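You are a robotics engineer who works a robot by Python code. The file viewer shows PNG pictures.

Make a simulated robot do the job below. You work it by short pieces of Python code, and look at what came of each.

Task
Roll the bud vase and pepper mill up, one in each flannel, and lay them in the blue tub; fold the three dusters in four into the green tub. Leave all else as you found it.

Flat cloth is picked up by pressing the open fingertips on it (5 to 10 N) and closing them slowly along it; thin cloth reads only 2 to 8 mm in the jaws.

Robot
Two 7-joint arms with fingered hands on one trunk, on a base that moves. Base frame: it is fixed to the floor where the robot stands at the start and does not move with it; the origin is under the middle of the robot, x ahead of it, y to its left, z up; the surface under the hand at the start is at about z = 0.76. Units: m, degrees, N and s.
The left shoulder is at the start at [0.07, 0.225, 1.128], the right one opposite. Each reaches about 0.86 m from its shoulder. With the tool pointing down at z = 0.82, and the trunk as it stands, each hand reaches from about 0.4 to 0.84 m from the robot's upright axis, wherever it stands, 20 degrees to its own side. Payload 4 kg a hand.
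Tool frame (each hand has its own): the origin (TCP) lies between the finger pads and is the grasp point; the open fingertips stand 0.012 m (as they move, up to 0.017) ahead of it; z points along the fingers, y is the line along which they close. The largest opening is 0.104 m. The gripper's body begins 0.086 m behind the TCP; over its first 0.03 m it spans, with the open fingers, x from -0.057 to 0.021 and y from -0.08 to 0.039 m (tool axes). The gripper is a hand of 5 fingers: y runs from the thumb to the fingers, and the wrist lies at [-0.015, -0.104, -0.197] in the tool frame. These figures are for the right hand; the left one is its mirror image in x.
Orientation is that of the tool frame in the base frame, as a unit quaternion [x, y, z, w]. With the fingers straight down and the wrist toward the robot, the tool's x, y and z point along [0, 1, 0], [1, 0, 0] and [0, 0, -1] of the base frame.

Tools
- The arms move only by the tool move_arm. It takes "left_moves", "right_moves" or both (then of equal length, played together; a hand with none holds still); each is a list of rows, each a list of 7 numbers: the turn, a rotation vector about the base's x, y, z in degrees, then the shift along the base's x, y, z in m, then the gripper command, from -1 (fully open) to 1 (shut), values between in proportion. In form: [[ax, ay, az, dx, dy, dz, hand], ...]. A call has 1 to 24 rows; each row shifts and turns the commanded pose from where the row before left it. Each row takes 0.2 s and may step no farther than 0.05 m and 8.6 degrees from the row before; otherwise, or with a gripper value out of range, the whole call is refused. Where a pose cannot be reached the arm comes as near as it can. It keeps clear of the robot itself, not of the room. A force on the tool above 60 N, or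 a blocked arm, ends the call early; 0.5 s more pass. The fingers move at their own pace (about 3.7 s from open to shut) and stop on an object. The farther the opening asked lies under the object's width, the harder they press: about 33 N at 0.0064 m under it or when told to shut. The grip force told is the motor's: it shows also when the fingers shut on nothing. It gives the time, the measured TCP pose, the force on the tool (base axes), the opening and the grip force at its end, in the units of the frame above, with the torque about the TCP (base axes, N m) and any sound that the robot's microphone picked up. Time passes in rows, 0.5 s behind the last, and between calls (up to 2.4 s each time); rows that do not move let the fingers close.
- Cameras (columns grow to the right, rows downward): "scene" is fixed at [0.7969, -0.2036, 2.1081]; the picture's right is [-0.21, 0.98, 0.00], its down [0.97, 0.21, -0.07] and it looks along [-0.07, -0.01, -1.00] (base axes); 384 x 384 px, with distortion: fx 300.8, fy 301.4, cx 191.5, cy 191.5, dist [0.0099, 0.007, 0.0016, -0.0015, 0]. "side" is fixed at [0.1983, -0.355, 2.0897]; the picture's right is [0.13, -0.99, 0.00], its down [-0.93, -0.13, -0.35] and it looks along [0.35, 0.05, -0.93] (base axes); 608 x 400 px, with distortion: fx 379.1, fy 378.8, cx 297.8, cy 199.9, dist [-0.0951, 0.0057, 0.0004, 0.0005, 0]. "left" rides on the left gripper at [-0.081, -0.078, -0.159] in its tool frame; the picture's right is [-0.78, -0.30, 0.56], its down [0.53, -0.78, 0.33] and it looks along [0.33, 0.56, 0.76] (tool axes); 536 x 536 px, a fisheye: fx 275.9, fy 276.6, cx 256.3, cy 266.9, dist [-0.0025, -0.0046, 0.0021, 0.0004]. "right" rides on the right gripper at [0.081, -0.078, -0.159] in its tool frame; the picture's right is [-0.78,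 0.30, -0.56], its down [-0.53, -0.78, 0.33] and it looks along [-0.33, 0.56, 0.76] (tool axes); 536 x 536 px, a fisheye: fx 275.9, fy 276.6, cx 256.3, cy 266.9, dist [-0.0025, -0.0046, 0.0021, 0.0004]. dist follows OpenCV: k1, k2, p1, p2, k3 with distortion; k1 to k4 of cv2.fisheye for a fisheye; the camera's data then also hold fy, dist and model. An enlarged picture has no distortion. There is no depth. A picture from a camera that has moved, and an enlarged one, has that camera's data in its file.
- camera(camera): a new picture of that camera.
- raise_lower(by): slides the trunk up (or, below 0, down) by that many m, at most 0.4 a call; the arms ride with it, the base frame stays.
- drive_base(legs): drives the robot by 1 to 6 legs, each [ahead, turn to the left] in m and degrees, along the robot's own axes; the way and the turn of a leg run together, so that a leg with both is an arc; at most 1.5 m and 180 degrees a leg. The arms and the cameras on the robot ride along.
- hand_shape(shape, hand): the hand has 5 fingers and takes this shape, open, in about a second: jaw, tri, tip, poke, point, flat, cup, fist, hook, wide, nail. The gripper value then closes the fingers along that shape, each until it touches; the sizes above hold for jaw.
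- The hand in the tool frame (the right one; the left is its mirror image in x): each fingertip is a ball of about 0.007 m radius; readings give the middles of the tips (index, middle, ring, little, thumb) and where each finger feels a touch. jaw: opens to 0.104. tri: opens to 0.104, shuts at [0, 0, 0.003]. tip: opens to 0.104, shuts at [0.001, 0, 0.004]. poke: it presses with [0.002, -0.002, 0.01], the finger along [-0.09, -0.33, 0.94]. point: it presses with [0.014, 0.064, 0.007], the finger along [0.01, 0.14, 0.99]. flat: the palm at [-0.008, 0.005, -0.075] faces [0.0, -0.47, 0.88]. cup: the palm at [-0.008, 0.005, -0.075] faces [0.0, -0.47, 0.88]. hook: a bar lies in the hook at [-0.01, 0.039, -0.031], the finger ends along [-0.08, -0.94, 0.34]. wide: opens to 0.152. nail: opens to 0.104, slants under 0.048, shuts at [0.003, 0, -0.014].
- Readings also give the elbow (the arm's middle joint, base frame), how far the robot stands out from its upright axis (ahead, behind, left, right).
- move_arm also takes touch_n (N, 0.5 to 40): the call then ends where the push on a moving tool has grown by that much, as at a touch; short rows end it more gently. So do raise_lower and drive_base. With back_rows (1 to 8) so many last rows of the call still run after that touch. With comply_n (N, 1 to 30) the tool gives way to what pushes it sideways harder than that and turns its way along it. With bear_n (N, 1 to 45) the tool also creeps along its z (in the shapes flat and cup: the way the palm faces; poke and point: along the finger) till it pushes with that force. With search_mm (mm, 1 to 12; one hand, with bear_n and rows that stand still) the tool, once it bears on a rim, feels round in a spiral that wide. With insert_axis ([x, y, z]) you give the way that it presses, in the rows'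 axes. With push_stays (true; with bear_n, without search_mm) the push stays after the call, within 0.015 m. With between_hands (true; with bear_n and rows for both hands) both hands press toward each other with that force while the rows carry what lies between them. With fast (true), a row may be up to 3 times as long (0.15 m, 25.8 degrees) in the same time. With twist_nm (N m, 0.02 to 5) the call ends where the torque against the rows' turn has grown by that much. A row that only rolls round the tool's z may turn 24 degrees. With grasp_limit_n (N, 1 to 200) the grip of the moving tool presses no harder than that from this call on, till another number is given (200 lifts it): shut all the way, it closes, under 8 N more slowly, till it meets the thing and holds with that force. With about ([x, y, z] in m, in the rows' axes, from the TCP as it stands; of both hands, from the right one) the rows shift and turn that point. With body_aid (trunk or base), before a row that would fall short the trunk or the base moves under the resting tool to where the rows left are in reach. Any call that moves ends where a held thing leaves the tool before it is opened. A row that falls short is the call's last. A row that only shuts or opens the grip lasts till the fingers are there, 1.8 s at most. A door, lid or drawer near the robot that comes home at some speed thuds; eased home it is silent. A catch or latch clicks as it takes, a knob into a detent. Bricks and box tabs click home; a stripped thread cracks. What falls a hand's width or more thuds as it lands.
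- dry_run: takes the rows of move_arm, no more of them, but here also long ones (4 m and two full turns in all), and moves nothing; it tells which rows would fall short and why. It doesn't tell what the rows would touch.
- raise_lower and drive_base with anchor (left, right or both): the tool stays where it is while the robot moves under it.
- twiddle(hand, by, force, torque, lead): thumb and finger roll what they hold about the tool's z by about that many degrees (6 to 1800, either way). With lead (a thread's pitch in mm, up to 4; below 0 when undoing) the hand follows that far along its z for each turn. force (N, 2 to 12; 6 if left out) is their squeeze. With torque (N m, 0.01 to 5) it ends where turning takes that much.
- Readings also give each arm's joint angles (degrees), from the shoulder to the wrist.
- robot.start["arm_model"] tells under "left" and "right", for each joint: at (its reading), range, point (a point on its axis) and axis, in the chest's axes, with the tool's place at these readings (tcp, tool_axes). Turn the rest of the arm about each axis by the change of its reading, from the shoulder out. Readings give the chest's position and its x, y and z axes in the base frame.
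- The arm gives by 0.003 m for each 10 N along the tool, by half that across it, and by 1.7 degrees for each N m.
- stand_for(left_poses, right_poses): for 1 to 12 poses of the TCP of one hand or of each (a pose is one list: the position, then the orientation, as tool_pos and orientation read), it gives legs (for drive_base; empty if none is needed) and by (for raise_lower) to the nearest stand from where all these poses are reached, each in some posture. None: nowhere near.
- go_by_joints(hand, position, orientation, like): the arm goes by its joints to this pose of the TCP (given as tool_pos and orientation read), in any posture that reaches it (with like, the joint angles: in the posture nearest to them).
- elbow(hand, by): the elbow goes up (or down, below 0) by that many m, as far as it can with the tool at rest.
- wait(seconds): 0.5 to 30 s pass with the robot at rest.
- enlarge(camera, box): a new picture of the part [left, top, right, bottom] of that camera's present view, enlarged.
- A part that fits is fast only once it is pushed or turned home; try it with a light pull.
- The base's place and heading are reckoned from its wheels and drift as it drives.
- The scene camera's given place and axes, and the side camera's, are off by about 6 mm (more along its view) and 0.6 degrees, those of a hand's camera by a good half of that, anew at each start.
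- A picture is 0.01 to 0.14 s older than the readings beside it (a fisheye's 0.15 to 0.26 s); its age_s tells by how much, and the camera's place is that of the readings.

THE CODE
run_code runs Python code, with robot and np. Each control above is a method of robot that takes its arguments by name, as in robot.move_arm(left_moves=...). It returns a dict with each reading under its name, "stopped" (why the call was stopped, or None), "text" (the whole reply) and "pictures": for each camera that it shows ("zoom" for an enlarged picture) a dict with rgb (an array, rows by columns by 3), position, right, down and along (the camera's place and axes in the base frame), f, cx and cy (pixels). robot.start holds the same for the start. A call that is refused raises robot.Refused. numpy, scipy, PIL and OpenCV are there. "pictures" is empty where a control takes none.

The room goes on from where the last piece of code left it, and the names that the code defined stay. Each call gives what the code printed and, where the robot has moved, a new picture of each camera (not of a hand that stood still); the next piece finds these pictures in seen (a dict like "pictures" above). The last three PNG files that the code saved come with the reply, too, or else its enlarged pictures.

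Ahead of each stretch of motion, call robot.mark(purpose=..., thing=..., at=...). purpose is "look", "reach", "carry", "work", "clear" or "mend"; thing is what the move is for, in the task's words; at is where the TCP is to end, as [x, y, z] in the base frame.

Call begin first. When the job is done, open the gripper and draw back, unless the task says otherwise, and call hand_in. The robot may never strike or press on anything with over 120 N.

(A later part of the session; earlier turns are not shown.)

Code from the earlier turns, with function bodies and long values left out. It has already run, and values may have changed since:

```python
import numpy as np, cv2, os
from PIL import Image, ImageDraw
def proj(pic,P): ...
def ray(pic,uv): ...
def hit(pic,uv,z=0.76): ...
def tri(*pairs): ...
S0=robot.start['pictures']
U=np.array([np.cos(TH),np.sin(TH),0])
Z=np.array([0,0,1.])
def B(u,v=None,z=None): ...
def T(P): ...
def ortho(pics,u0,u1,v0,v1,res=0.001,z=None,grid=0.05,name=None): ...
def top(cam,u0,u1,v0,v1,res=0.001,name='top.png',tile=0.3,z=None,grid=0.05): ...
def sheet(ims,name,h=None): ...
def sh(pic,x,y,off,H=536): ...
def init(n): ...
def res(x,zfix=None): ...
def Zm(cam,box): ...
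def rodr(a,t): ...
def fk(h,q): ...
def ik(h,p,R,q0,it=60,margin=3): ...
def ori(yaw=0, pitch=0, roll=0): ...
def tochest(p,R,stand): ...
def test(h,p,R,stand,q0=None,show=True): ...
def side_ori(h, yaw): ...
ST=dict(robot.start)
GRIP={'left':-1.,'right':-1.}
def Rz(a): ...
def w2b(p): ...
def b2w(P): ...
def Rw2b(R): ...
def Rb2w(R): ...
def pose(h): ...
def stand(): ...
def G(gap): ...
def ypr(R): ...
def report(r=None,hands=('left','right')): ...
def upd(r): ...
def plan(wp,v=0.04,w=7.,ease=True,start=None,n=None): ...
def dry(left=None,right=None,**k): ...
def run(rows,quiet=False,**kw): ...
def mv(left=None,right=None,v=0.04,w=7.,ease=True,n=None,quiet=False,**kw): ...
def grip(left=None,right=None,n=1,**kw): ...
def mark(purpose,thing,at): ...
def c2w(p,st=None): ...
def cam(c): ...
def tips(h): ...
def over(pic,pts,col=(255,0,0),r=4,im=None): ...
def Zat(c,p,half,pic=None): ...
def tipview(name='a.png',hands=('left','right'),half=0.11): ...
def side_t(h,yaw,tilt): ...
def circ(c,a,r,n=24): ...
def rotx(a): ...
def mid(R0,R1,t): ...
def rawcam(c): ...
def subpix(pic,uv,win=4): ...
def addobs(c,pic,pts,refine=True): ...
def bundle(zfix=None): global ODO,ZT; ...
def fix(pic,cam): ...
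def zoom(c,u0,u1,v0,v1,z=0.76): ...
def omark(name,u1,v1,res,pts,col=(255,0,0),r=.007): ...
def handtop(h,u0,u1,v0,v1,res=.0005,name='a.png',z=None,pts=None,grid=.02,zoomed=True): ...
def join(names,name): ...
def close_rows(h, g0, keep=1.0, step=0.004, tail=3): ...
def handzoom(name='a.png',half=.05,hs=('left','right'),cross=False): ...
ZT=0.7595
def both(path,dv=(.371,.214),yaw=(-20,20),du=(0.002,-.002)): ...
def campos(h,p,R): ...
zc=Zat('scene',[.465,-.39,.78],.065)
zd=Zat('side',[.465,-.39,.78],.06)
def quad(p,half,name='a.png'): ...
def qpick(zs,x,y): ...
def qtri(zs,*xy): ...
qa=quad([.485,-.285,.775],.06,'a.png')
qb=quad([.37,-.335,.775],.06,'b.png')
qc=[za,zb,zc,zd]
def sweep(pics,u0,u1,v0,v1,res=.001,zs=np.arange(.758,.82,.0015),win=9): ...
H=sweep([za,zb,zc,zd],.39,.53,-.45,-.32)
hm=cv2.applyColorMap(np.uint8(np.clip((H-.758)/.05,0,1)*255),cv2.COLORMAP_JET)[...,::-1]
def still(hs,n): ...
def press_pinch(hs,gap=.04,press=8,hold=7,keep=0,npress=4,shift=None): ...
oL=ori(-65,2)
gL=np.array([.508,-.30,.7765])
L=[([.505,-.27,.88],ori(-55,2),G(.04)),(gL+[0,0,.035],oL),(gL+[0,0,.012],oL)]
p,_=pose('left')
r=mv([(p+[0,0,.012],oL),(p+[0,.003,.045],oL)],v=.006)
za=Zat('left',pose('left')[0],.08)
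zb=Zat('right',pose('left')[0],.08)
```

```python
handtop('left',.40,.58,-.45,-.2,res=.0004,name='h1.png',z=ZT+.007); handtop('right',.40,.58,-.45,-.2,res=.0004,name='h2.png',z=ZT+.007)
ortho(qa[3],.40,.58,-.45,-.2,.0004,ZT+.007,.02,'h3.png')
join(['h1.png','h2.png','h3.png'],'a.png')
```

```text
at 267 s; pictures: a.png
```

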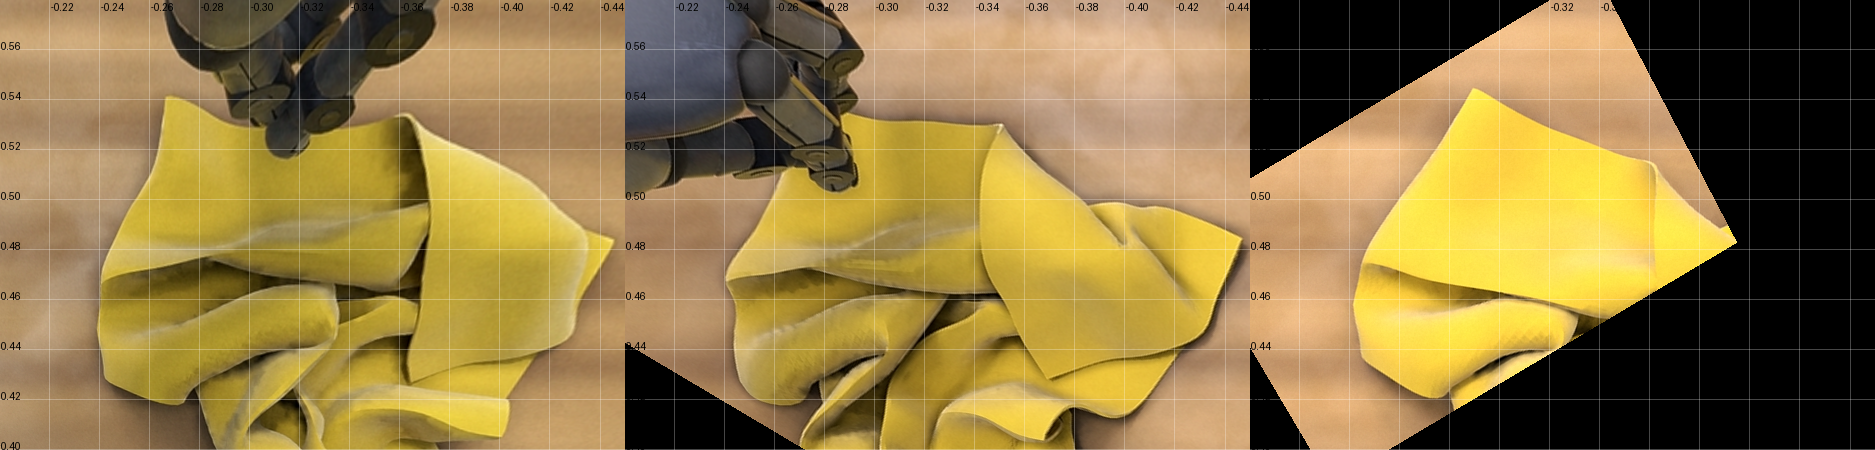

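```python
qb=quad([.35,-.305,.775],.04,'a.png')
```

```text
Traceback (most recent call last):
  File "code74", line 2, in <module>
    qb=quad([.35,-.305,.775],.04,'a.png')
  File "code69", line 3, in quad
    zs=[Zat('left',p,half),Zat('right',p,half),Zat('scene',p,half*1.15),Zat('side',p,half*1.05)]
                           ~~~^^^^^^^^^^^^^^^^
  File "code12", line 25, in Zat
    return Zm(c,[max(0,q[0]-sx),max(0,q[1]-sy),min(w,q[0]+sx),min(h,q[1]+sy)])
  File "code7", line 10, in Zm
    def Zm(cam,box): return fix(robot.enlarge(camera=cam,box=[int(b) for b in box])['pictures']['zoom'],cam)
                                ~~~~~~~~~~~~~^^^^^^^^^^^^^^^^^^^^^^^^^^^^^^^^^^^^^^
Refused: -2 is not a number from 0 to 536
at 267 s; pictures: 467_zoom.png
```

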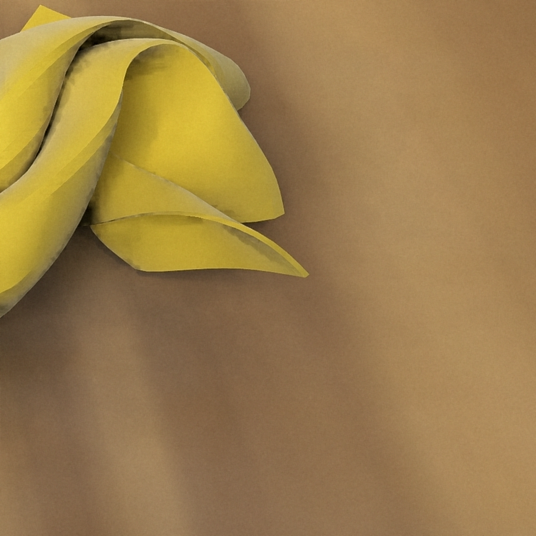

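```python
def Zat(c,p,half,pic=None):
    pic=pic or (fix(S0[c],c) if c in('side','scene') else cam(c))
    q=proj(pic,B(p)); d=np.linalg.norm(B(p)-pic['position']); s=half/d*pic['f']; h,w=pic['rgb'].shape[:2]
    sx=s*w/h; sy=s; q=np.clip(q,[8,8],[w-8,h-8])
    return Zm(c,[max(0,q[0]-sx),max(0,q[1]-sy),min(w,q[0]+sx),min(h,q[1]+sy)])
oL=ori(-52,2); gL=np.array([.503,-.368,.7745])
mark('mend','yellow duster',gL)
r=mv([([.505,-.33,.825],ori(-58,2),G(.05)),(gL+[0,0,.05],oL)],n=9,quiet=True)
r=grip(left=G(.05),quiet=True)
tp=tips('left'); handtop('left',.42,.58,-.45,-.27,res=.0003,name='h1.png',z=ZT+.015,pts=tp); handtop('right',.42,.58,-.45,-.27,res=.0003,name='h2.png',z=ZT+.015,pts=tp); join(['h1.png','h2.png'],'a.png')
```

```text
at 270 s; pictures: scene, left, side, a.png
```

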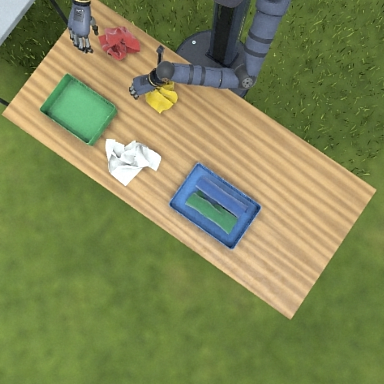

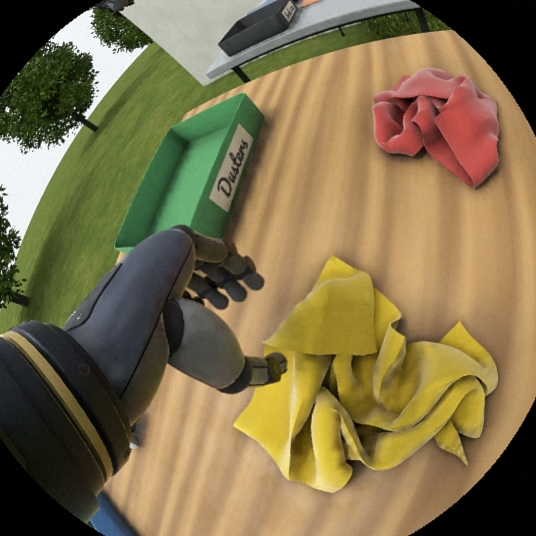

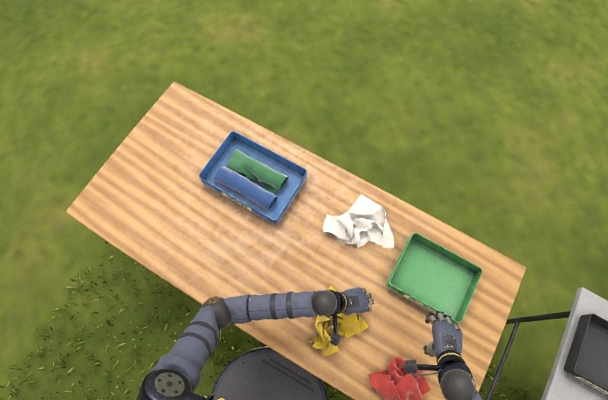

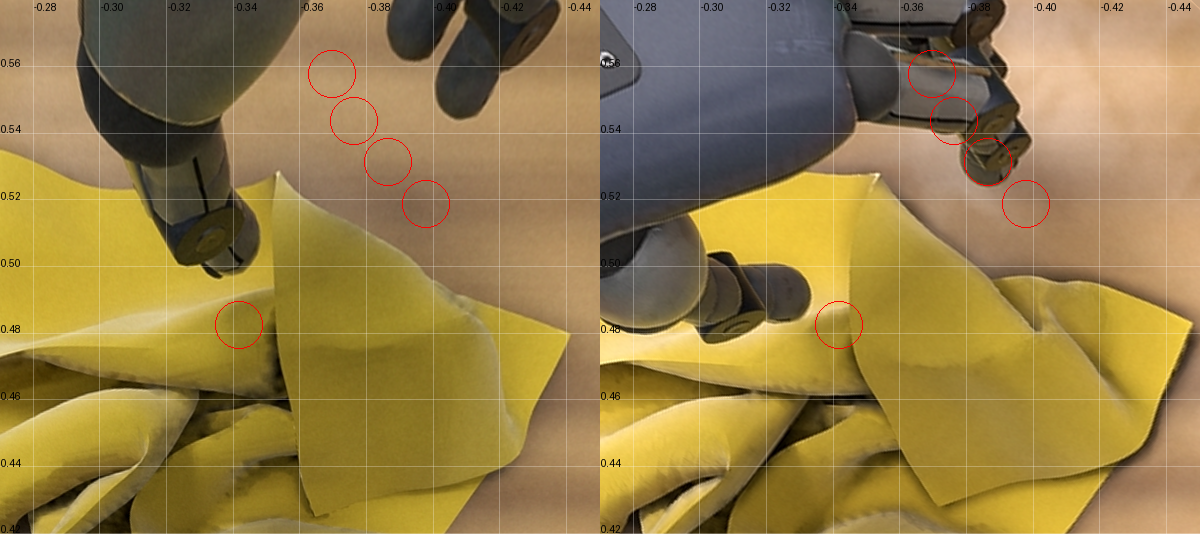

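```python
gL=np.array([.508,-.367,.7745])
r=mv([(gL+[0,0,.02],oL),(gL,oL)],v=.012,quiet=True)
r=run({'left':close_rows('left',.05,keep=0,step=.005)},grasp_limit_n=20)
print(ST['left_fingertips'])
mark('carry','yellow duster',[.5,-.27,1.1])
r=mv([(gL+[0,0,.015],oL),(gL+[0,.005,.06],oL)],v=.008)
print(ST['left_fingertips'])
za=Zat('left',pose('left')[0],.08); zb=Zat('right',pose('left')[0],.08); sheet([za['rgb'],zb['rgb']],'a.png')
```

```text
left p [ 0.5083 -0.3669  0.7748] ypr [-51.9   1.8  -0.4] F [-0.8  0.9  1.6] gap 0.0000 gf 20.0 q [ 33.  11. -58.  85.  33. -56.   1.] elb [ 0.26 -0.03  0.96]
  > left joints allow a turn about the tool's z of: [100.0, -60.0]
[[-0.0063, 0.0033, 0.0035], [0.0116, 0.0024, 0.0038], [0.0269, 0.0002, 0.001], [0.0426, 0.0018, -0.0115], [0.0012, -0.0059, 0.0042]]
left p [ 0.5083 -0.3616  0.834 ] ypr [-51.9   2.1   0.2] F [-2.4  1.3 -1. ] gap 0.0000 gf 20.2 q [ 36.  13. -56.  94.  34. -64.   4.] elb [ 0.27 -0.02  0.97]
  > left joints allow a turn about the tool's z of: [120.0, -70.0]
[[-0.0063, 0.0033, 0.0035], [0.0116, 0.0024, 0.0038], [0.0269, 0.0002, 0.001], [0.0426, 0.0018, -0.0115], [0.0012, -0.0059, 0.0042]]
at 280 s; pictures: scene, left, side, a.png
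```

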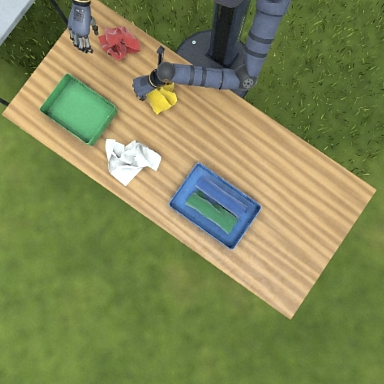

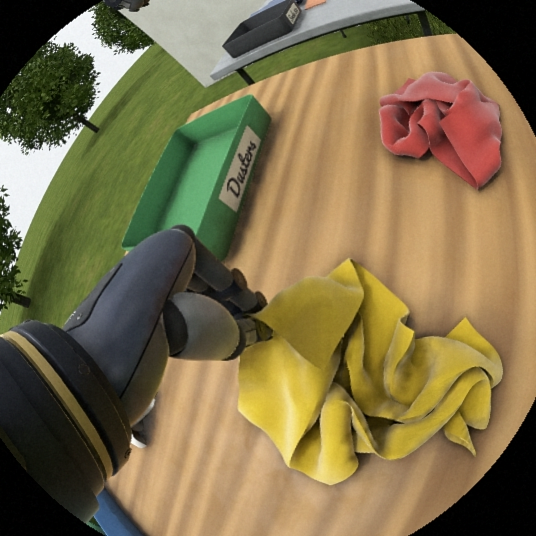

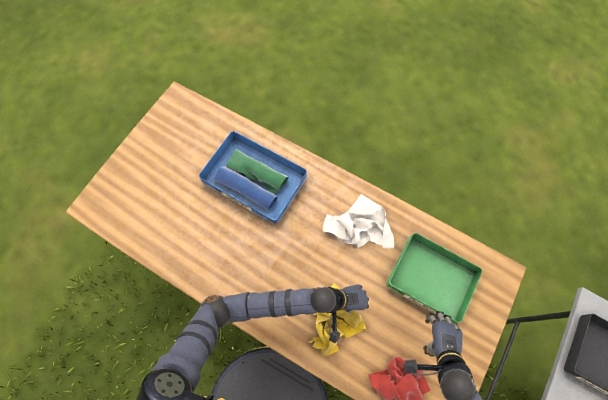

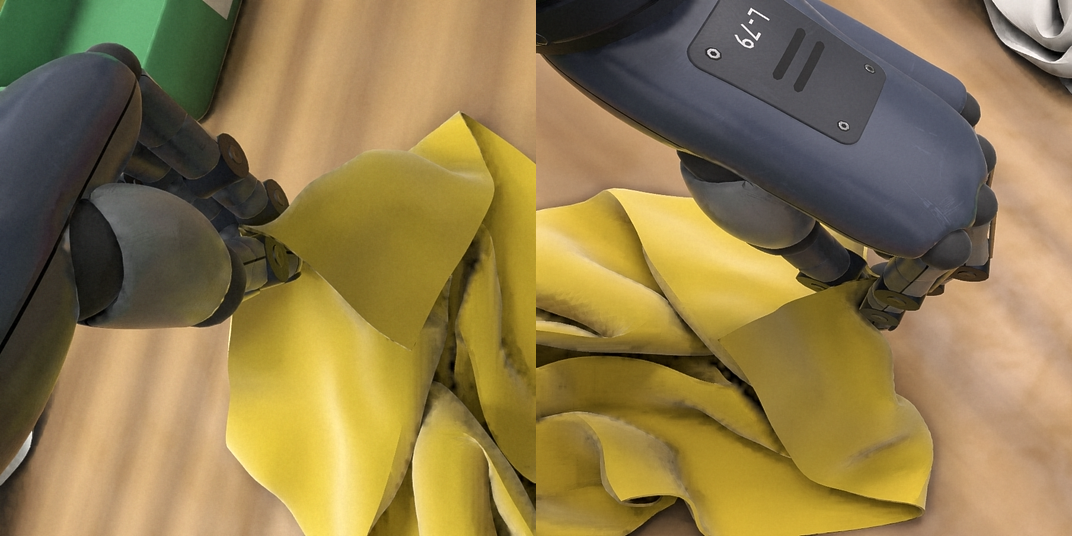

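```python
L=[([.49,-.33,.95],ori(-52,12)),([.48,-.26,1.14],ori(-50,42))]
R_=[([.47,-.56,1.0],mid(pose('right')[1],side_t('right',75,15),.5),G(.05)),([.44,-.50,.95],side_t('right',75,15))]
for h,x in(('left',L),('right',R_)): test(h,*x[-1][:2],stand(),ST[h+'_joint angles'])
r=dry(L,R_,v=.022)
if 'every row is in reach' in r['text']:
    mark('carry','yellow duster',[.48,-.26,1.14])
    r=mv(L,R_,v=.022)
    qh=quad([.48,-.26,.97],.2,'a.png')
```

```text
left [ 0.48 -0.26  1.14] err 0.000 mar 10 [ 36.  39. -29. 134.  52. -52.  14.] elbow [0.24 0.42 1.03] wrist [0.36 0.21 1.22]
right [ 0.44 -0.5   0.95] err 0.000 mar 21 [ 16.  81. -64. 123.  90.  25.  48.] elbow [ 0.1  -0.55  1.16] wrist [ 0.27 -0.36  0.99]
17 rows: every row is in reach
left fingertips at the last pose, as now bent (base frame): [[0.329, -0.433, 1.14], [0.346, -0.426, 1.138], [0.359, -0.418, 1.139], [0.372, -0.407, 1.15], [0.334, -0.423, 1.133]]
right fingertips at the last pose, as now bent (base frame): [[0.234, -0.647, 0.954], [0.231, -0.651, 0.938], [0.227, -0.658, 0.923], [0.219, -0.672, 0.911], [0.177, -0.606, 0.949]]
left p [ 0.4801 -0.26    1.1403] ypr [-50.2  42.2  -0.2] F [-3.2 -0.6 -2.4] gap 0.0000 gf 20.3 q [ 34.  35. -25. 134.  54. -55.  10.] elb [0.23 0.1  1.01]
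right p [ 0.4402 -0.4994  0.9502] ypr [-15.    0.   74.8] F [-4.   0.3  0.4] gap 0.0504 gf 0.1 q [-28.  39.   6. 123.  89. -24.  27.] elb [-0.01 -0.74  0.99]
  > left joints allow a turn about the tool's z of: [210.0, -80.0]
  > right joints allow a turn about the tool's z of: [0.0, 0.0]
at 288 s; pictures: scene, right, left, side, a.png
```

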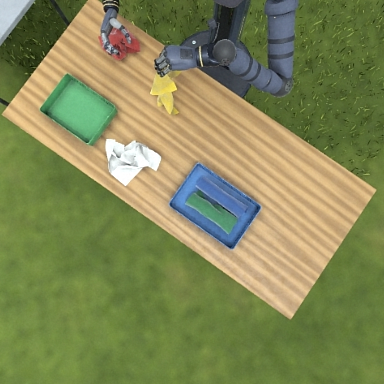

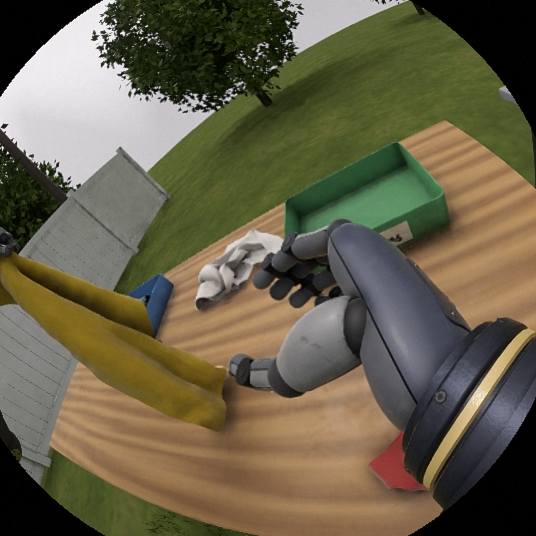

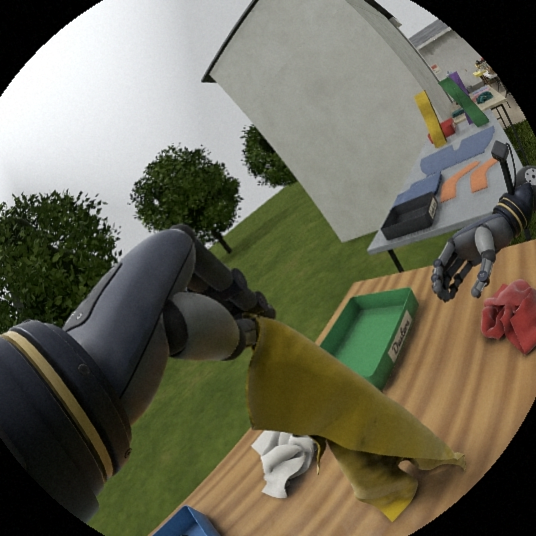

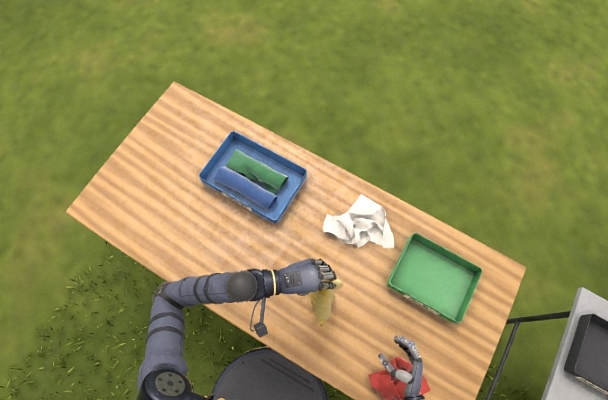

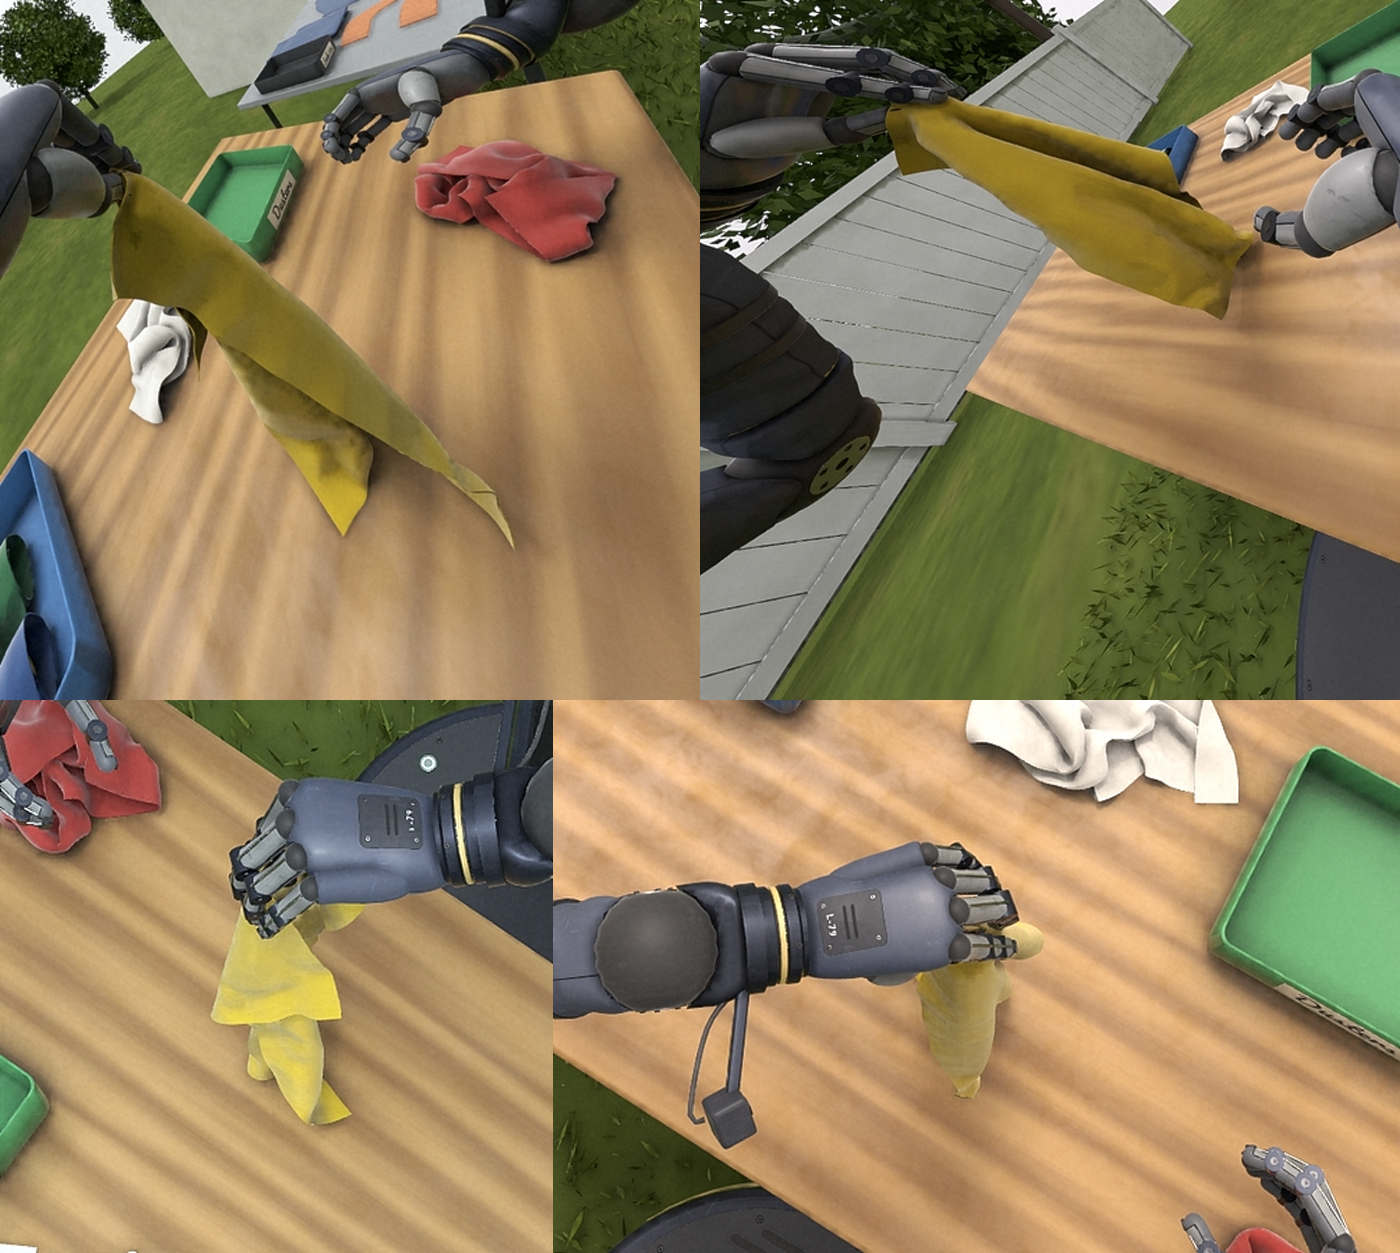

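```python
def upright(c,p,halfw,halfh,H=800,pic=None):
    # a virtual upright pinhole view toward p, filled from the camera's own and an enlarged picture
    base=cam(c); o=base['position']; al=B(p)-o; d=np.linalg.norm(al); al/=d
    up=Z if abs(al[2])<.9 else U
    rt=np.cross(al,up); rt/=np.linalg.norm(rt); dn=np.cross(al,rt)
    f=H/2/(halfh/d); W=int(2*halfw/d*f)
    vp=dict(position=o,right=rt,down=dn,along=al,f=f,cx=(W-1)/2,cy=(H-1)/2)
    xx,yy=np.meshgrid(np.arange(W),np.arange(H)); P=o+ray(vp,np.stack([xx,yy],-1).astype(float))
    pics=[base]; q=proj(base,P[::20,::20].reshape(-1,3)); h,w=base['rgb'].shape[:2]
    x0,y0=np.clip(q.min(0),0,[w,h]); x1,y1=np.clip(q.max(0),0,[w,h])
    if x1-x0>10 and y1-y0>10:
        n=2 if (c in('left','right') and max(x1-x0,y1-y0)>220) else 1
        for i in range(n):
            for j in range(n):
                try: pics.append(Zm(c,[x0+(x1-x0)*i/n,y0+(y1-y0)*j/n,x0+(x1-x0)*(i+1)/n,y0+(y1-y0)*(j+1)/n]))
                except robot.Refused as e: pass
    out=np.zeros((H,W,3),np.uint8)
    for pc in pics:
        uv=proj(pc,P).astype(np.float32); h,w=pc['rgb'].shape[:2]
        m=(uv[...,0]>=0)&(uv[...,0]<=w-1)&(uv[...,1]>=0)&(uv[...,1]<=h-1)&((P-o)@pc['along']>0)
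        out[m]=cv2.remap(np.ascontiguousarray(pc['rgb']),uv[...,0],uv[...,1],cv2.INTER_CUBIC)[m]
    vp['rgb']=out; return vp
VS=[]
def views(specs,name='a.png',H=800,pts=None):
    global VS
    VS=[upright(c,p,w,h,H) for c,p,w,h in specs]
    Image.fromarray(np.hstack([v['rgb'] if pts is None else over(v,pts,r=5) for v in VS])).save(name); print([v['rgb'].shape[1] for v in VS]); return VS
def vpick(x,y,vs=None):
    for v in (vs or VS):
        w=v['rgb'].shape[1]
        if x<w: return v,[x,y]
        x-=w
def vtri(*xy,vs=None):
    P,e=tri(*[vpick(*q,vs=vs) for q in xy]); print(T(P),np.round(e,4)); return T(P)
c0=[.48,-.26,.96]
_=views([('left',c0,.13,.17),('right',c0,.12,.22),('scene',c0,.1,.16),('side',c0,.1,.16)])
```

```text
[611, 436, 500, 500]
at 290 s; pictures: none, as the robot has not moved
```

View /workdir/runs/start0/a.png

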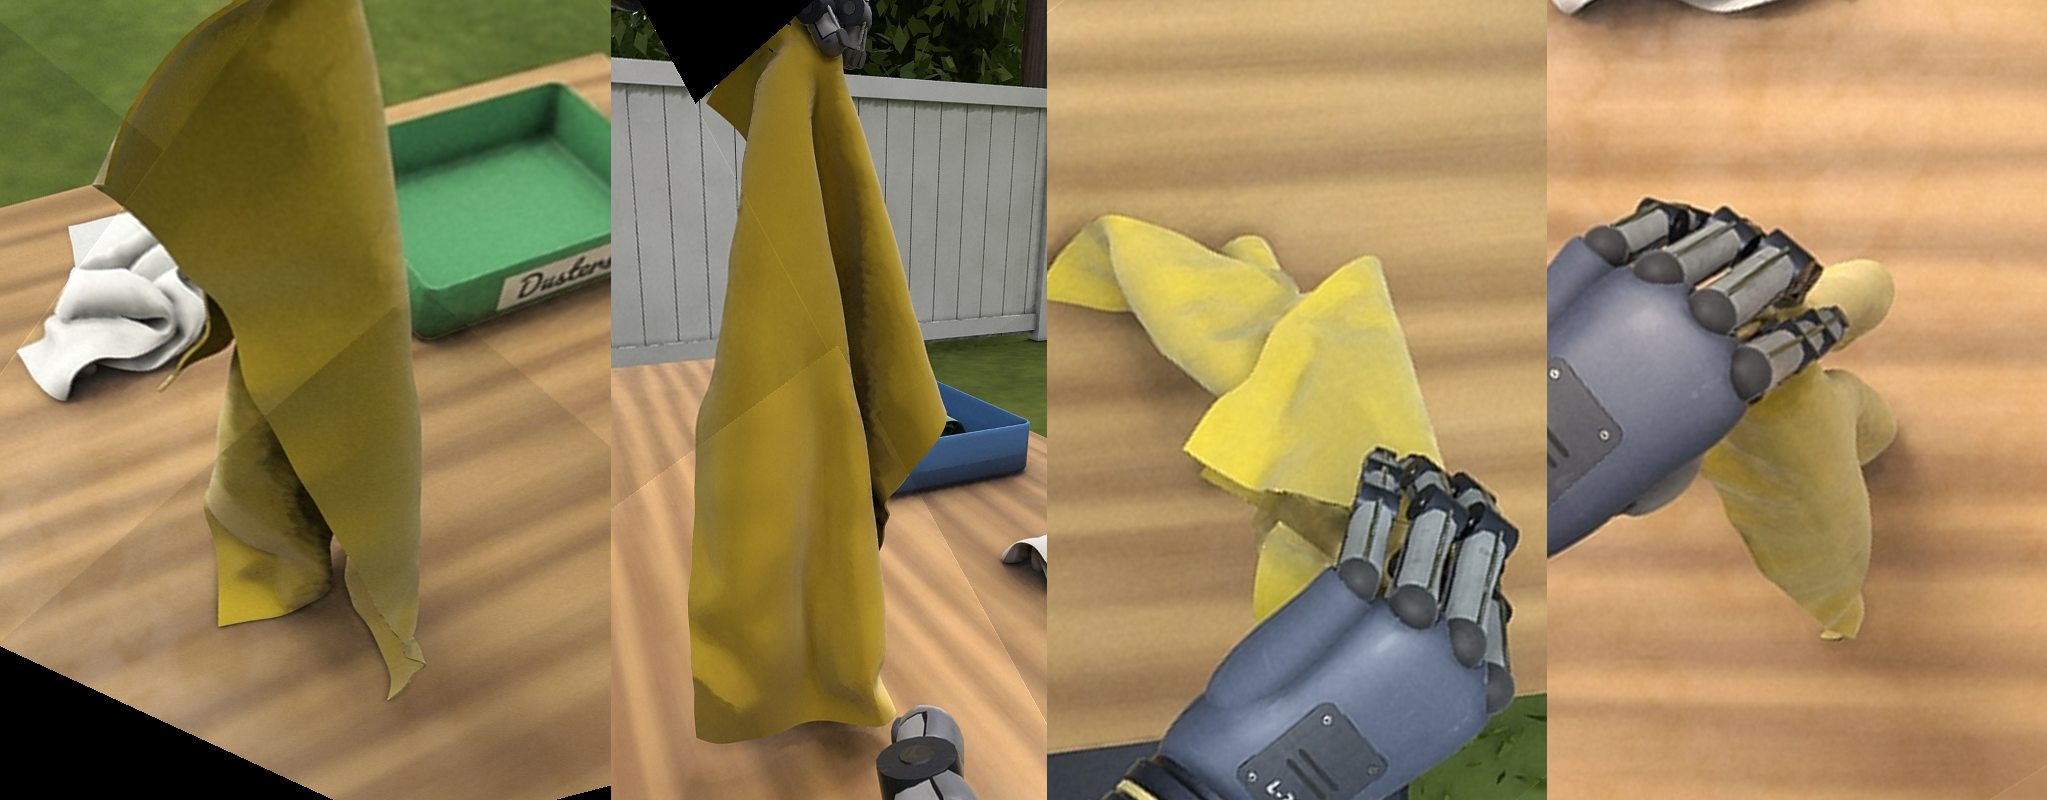

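```python
print('C2'); C2=vtri((390,700),(697,738)); vtri((390,700),(1822,638)); vtri((697,738),(1822,638))
print('G'); Gc=vtri((160,388),(1185,450))
print('K'); Kc=vtri((218,626),(1047,297))
print('E'); Ec=vtri((97,183),(707,100))
print('fold'); vtri((946,420),(1375,257),(1875,265))
print('fold2'); vtri((895,718),(1250,237),(1897,425))
print(pose('left')[0],ST['left_finger_gap'])
_=views([('left',C2,.05,.07),('right',C2+[0.02,0,0],.07,.07),('side',C2,.05,.05)],'b.png',700)
```

```text
C2
[ 0.3938 -0.2743  0.7773] [0.0001 0.0001]
[ 0.3945 -0.2735  0.7782] [0.001 0.001]
[ 0.3947 -0.2728  0.7759] [0.0008 0.0008]
G
[ 0.476  -0.2015  1.0022] [0.0002 0.0002]
K
[ 0.48   -0.2033  0.7613] [0.0028 0.0028]
E
[ 0.4362 -0.1954  1.1176] [0.0001 0.0001]
fold
[ 0.5351 -0.2937  0.952 ] [0.001  0.002  0.0022]
fold2
[ 0.5009 -0.3034  0.7724] [0.0039 0.0054 0.0077]
[ 0.4801 -0.26    1.1403] 0.0
[500, 700, 700]
at 290 s; pictures: b.png
```

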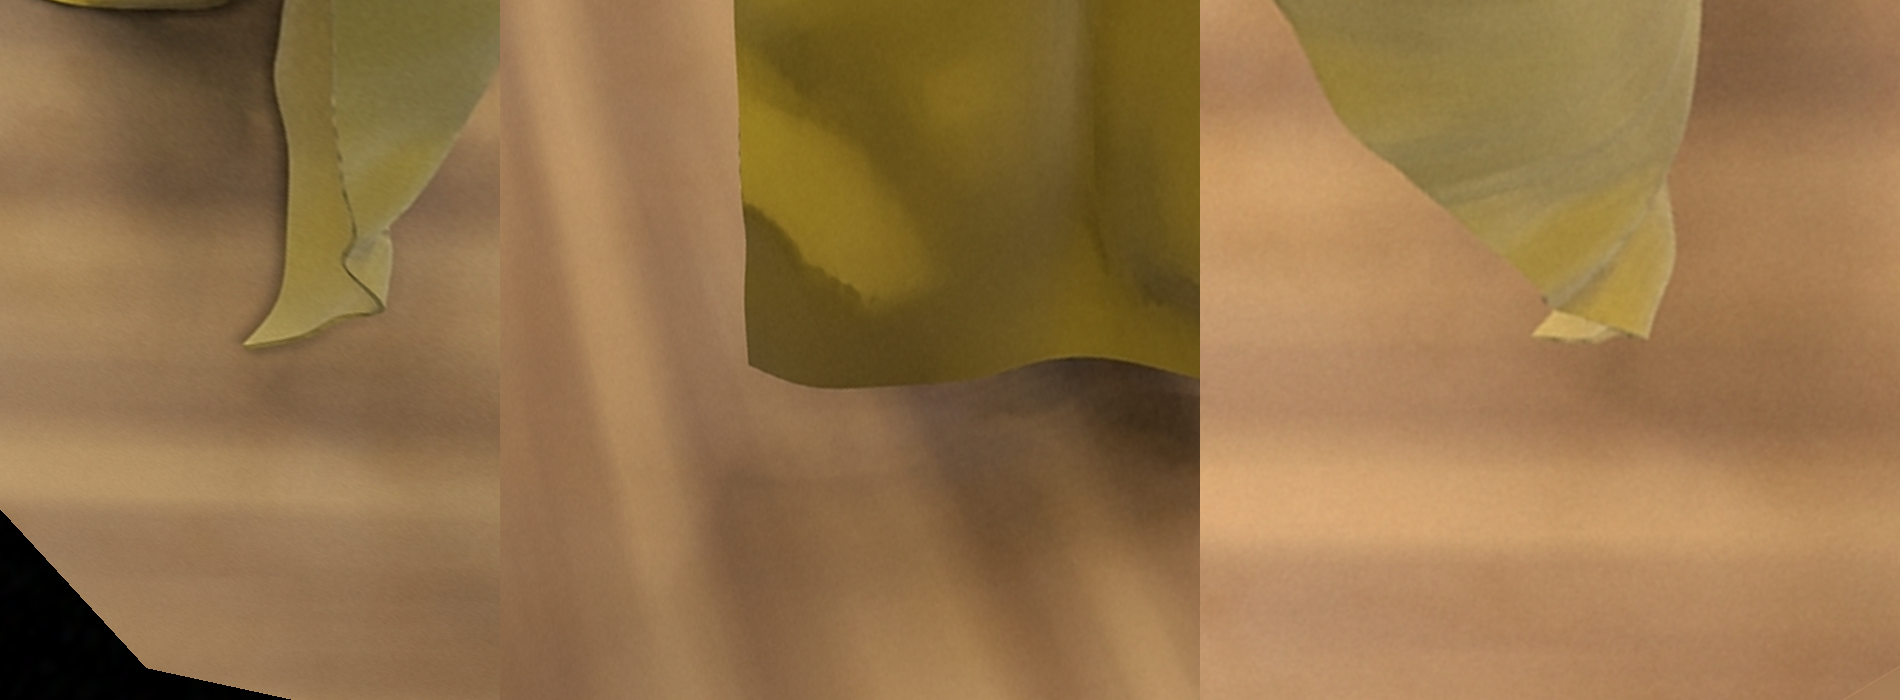

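```python
L=[([.58,-.27,1.235],ori(5,42))]
oR=side_t('right',43,12)
R_=[(np.array([.542,-.348,.89])-oR[:,2]*.09,oR,G(.05))]
r=dry(L,R_,v=.015,w=3.2)
if 'every row is in reach' in r['text']:
    mark('reach','yellow duster corner',[.542,-.348,.89])
    r=mv(L,R_,v=.015,w=3.2)
```

```text
19 rows: every row is in reach
left fingertips at the last pose, as now bent (base frame): [[0.425, -0.481, 1.234], [0.43, -0.464, 1.233], [0.431, -0.448, 1.234], [0.429, -0.431, 1.245], [0.421, -0.473, 1.228]]
right fingertips at the last pose, as now bent (base frame): [[0.289, -0.589, 0.913], [0.285, -0.59, 0.896], [0.279, -0.593, 0.881], [0.266, -0.6, 0.869], [0.264, -0.529, 0.907]]
left p [ 0.5808 -0.2701  1.2339] ypr [ 5.2 42.  -0.1] F [-2.9  1.  -3.2] gap 0.0000 gf 20.1 q [  65.    7.  -48.  118.   -8. -105.   48.] elb [ 0.37 -0.05  1.1 ]
right p [ 0.4767 -0.4085  0.9079] ypr [-47.    0.2  78. ] F [-1.8  1.3 -0.8] gap 0.0504 gf 0.0 q [ -7.  35. -44. 121. 122.  49. -17.] elb [ 0.07 -0.71  0.95]
  > left joints allow a turn about the tool's z of: [250.0, -40.0]
  > right joints allow a turn about the tool's z of: [40.0, -220.0]
at 295 s; pictures: scene, right, left, side
```

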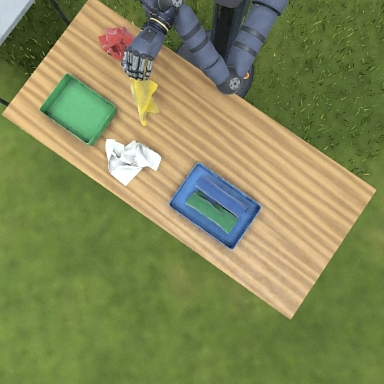

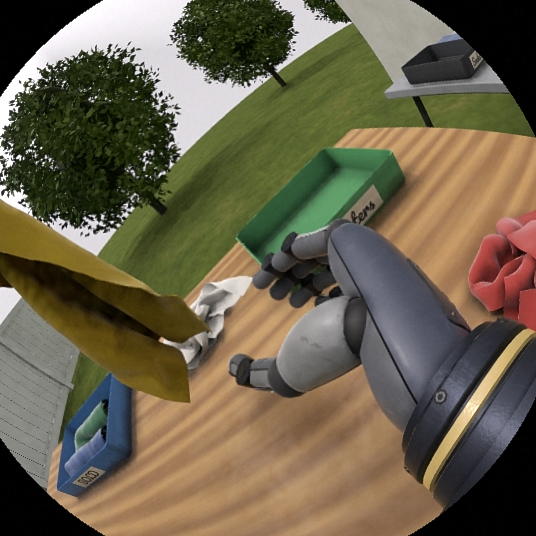

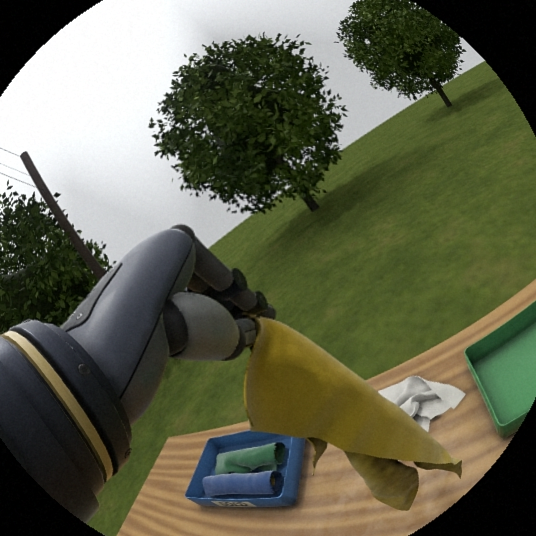

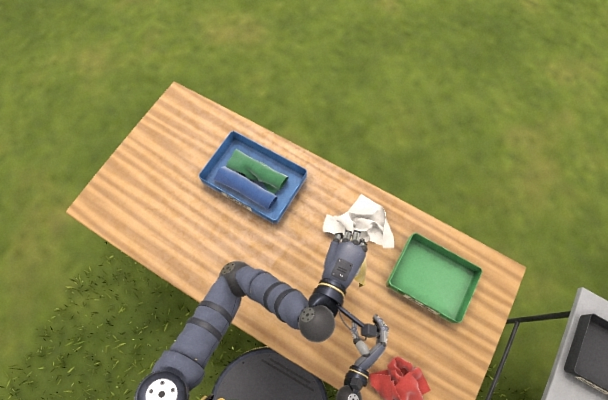

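```python
c0=[.55,-.33,.90]
_=views([('left',c0,.09,.1),('right',c0,.09,.1),('scene',c0,.09,.1),('side',c0,.09,.1)],'v1.png',H=560)
```

```text
[504, 504, 503, 503]
at 297 s; pictures: none, as the robot has not moved
```

View /workdir/runs/start0/v1.png

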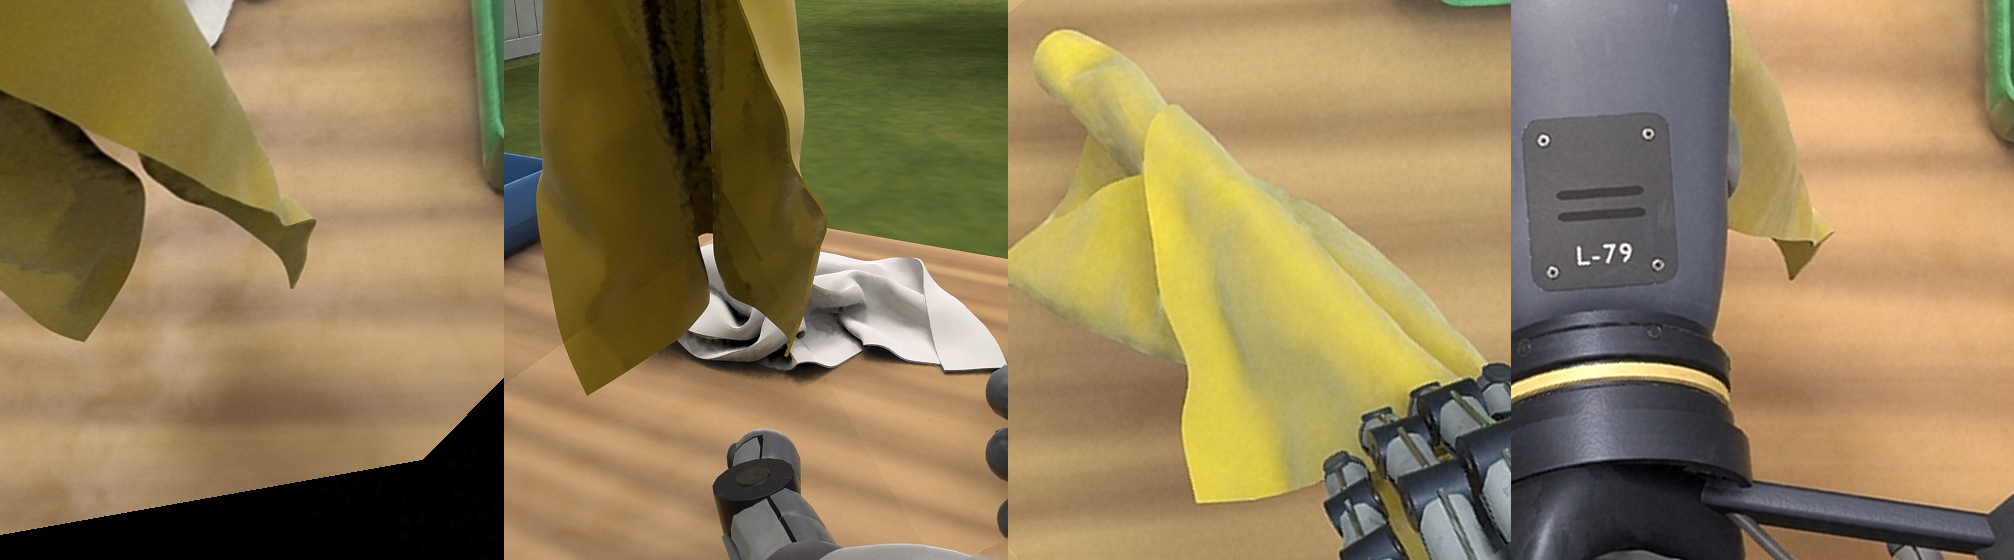

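```python
print('C2'); C2=vtri((293,289),(789,357),(1791,279))
print('kink on long edge'); k1=vtri((316,221),(827,225),(1833,234))
print('kink2'); k2=vtri((279,226),(792,160),(1813,242))
print('K'); Kc=vtri((84,341),(587,395))
# short edge: points along it seen from the left camera, cut with the right camera's outline
pe=[(270,250),(240,222),(200,198),(150,178)]
re=np.array([(789,357),(765,335),(740,312),(720,285),(712,250),(711,200)],float); re=np.vstack([np.linspace(re[i],re[i+1],10) for i in range(len(re)-1)])
for q in pe:
    b=min((tri(vpick(*q),vpick(*x)) for x in re),key=lambda t:t[1][0]); print(q,T(b[0]),np.round(b[1],4))
```

```text
C2
[ 0.556  -0.3423  0.868 ] [0.0006 0.0011 0.0007]
kink on long edge
[ 0.5627 -0.3532  0.9207] [0.0013 0.0017 0.0005]
kink2
[ 0.5536 -0.3433  0.945 ] [0.0004 0.0015 0.0017]
K
[ 0.5472 -0.2516  0.8297] [0.0014 0.0014]
(270, 250) [ 0.5769 -0.3325  0.8541] [0.0005 0.0005]
(240, 222) [ 0.5921 -0.3202  0.8476] [0.0001 0.0001]
(200, 198) [ 0.6023 -0.3035  0.8496] [0.0002 0.0002]
(150, 178) [ 0.6069 -0.2849  0.8621] [0.0001 0.0001]
at 297 s; pictures: none, as the robot has not moved
```

```python
oR=side_t('right',32,12); gR=np.array([.571,-.3385,.882])
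R_=[(gR-oR[:,2]*.06,oR),(gR,oR)]
r=dry(right=R_,v=.02)
if 'every row is in reach' in r['text']:
    mark('reach','yellow duster corner',gR)
    r=mv(right=R_,v=.02,quiet=True)
    r=run({'right':close_rows('right',.05,keep=0,step=.005)},grasp_limit_n=20)
    print(ST['right_fingertips'])
    _=views([('left',gR,.05,.05),('right',gR,.05,.05),('side',gR,.05,.05)],'v2.png',H=600)
```

```text
8 rows: every row is in reach
right fingertips at the last pose, as now bent (base frame): [[0.397, -0.564, 0.887], [0.394, -0.564, 0.87], [0.387, -0.566, 0.855], [0.372, -0.571, 0.843], [0.385, -0.5, 0.881]]
right p [ 0.5711 -0.3391  0.8824] ypr [-58.   -0.1  78.2] F [-1.6  1.7 -0.4] gap 0.0000 gf 20.3 q [  7.  11. -45.  98. 117.  55. -19.] elb [ 0.14 -0.58  0.9 ]
  > right joints allow a turn about the tool's z of: [60.0, -360.0]
[[0.0076, 0.0014, 0.0042], [-0.0123, 0.001, 0.0045], [-0.0277, -0.0006, 0.0], [-0.042, 0.0019, -0.012], [-0.0021, -0.0065, 0.004]]
[600, 600, 600]
at 305 s; pictures: scene, right, side, v2.png
```

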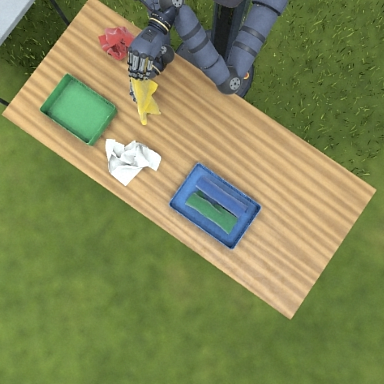

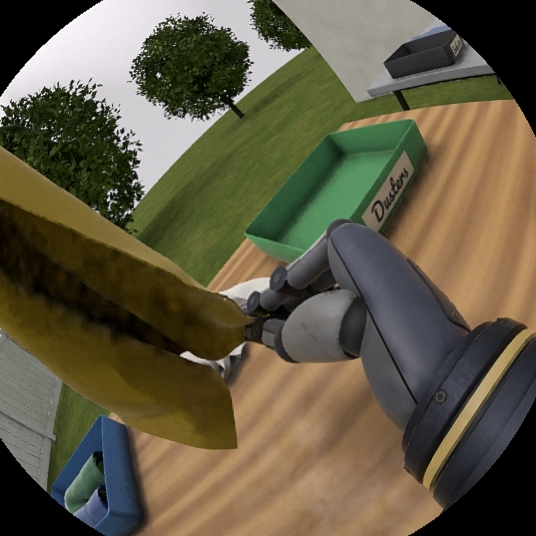

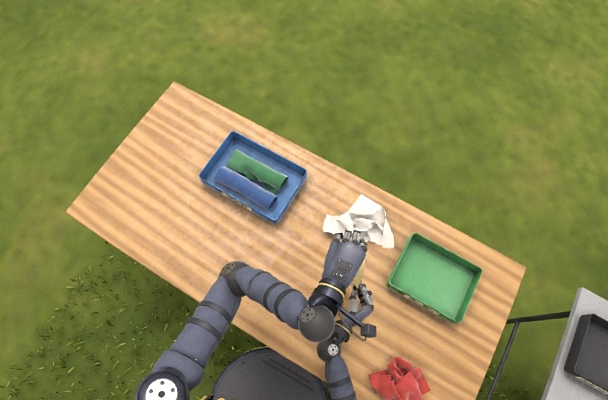

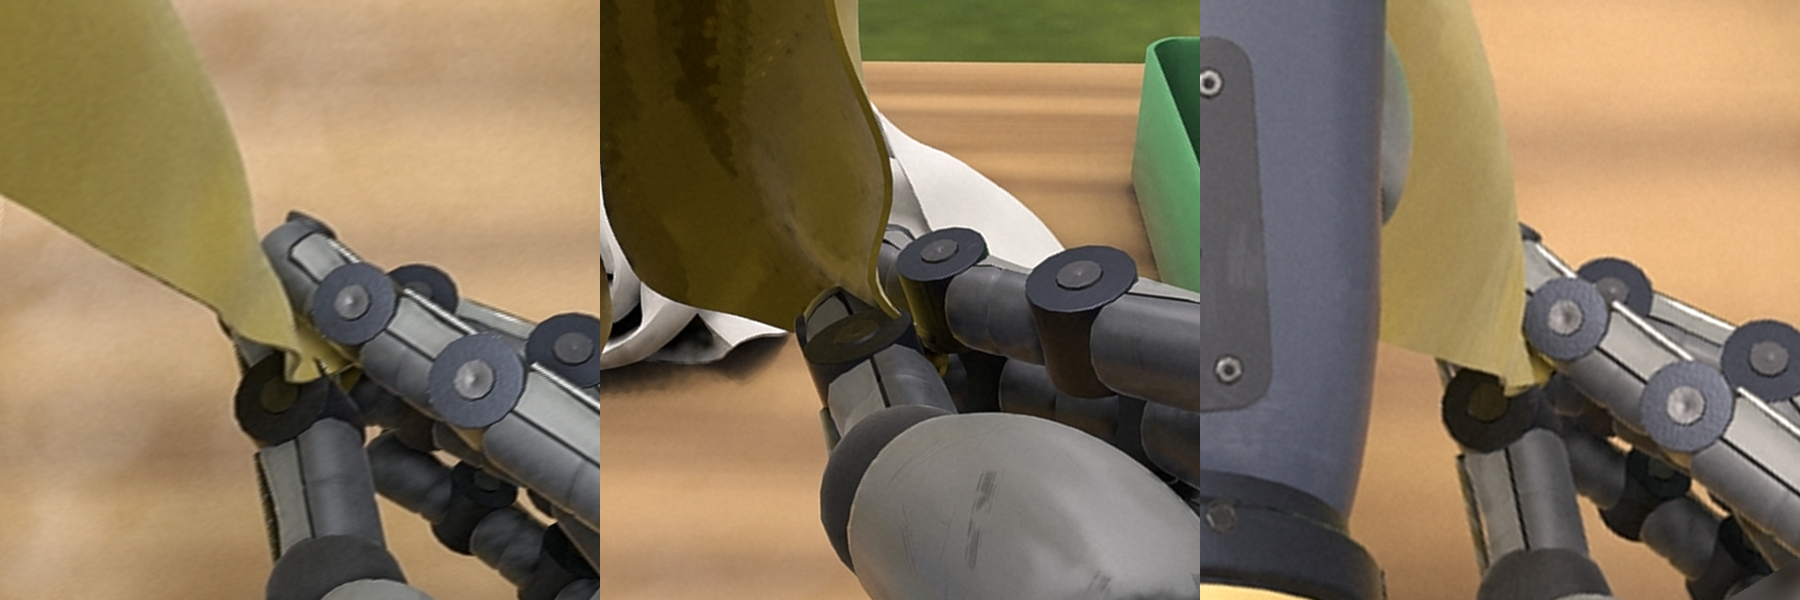

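```python
RL0=pose('left')[1]; RR0=pose('right')[1]; oLs=side_t('left',-38,12); oRh=ori(5,40)
L=[([.56,-.19,1.17],mid(RL0,oLs,.25)),([.54,-.165,1.07],mid(RL0,oLs,.55)),([.51,-.24,.955],oLs)]
R_=[([.56,-.46,.97],mid(RR0,oRh,.3)),([.555,-.485,1.09],mid(RR0,oRh,.6)),([.57,-.37,1.235],oRh)]
for a,b in zip(L,R_): print(np.linalg.norm(np.array(a[0])-b[0]),np.linalg.norm(campos('left',*a)-campos('right',*b)))
r=dry(L,R_,v=.025,w=5.5)
if 'every row is in reach' in r['text']:
    mark('work','yellow duster',R_[-1][0])
    r=mv(L,R_,v=.025,w=5.5)
    c0=[.55,-.31,1.02]
    _=views([('left',c0,.17,.25),('right',c0,.13,.18),('scene',c0,.15,.2)],'v2.png',H=750)
```

```text
0.33600595232822883 0.25281927982846364
0.3209750769140806 0.23738829751247437
0.31448370387032787 0.2594635027372199
20 rows: right hand would fall short: row 11, 12, 13, 14, 15, 16, 17, 18, 19 (row 11: joint 5 at its end (1 is at the shoulder); short by 0.015 m and 3.0 degrees; another posture of the arm reaches the last pose; with body_aid the robot looks for a place from which the rows are in reach)
left fingertips at the last pose, as now bent (base frame): [[0.375, -0.422, 0.96], [0.371, -0.419, 0.943], [0.366, -0.414, 0.929], [0.36, -0.399, 0.916], [0.365, -0.423, 0.953]]
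right fingertips at the last pose, as now bent (base frame): [[0.379, -0.555, 1.232], [0.373, -0.574, 1.232], [0.365, -0.587, 1.234], [0.355, -0.599, 1.245], [0.371, -0.563, 1.228]]
at 305 s; pictures: scene, side
```

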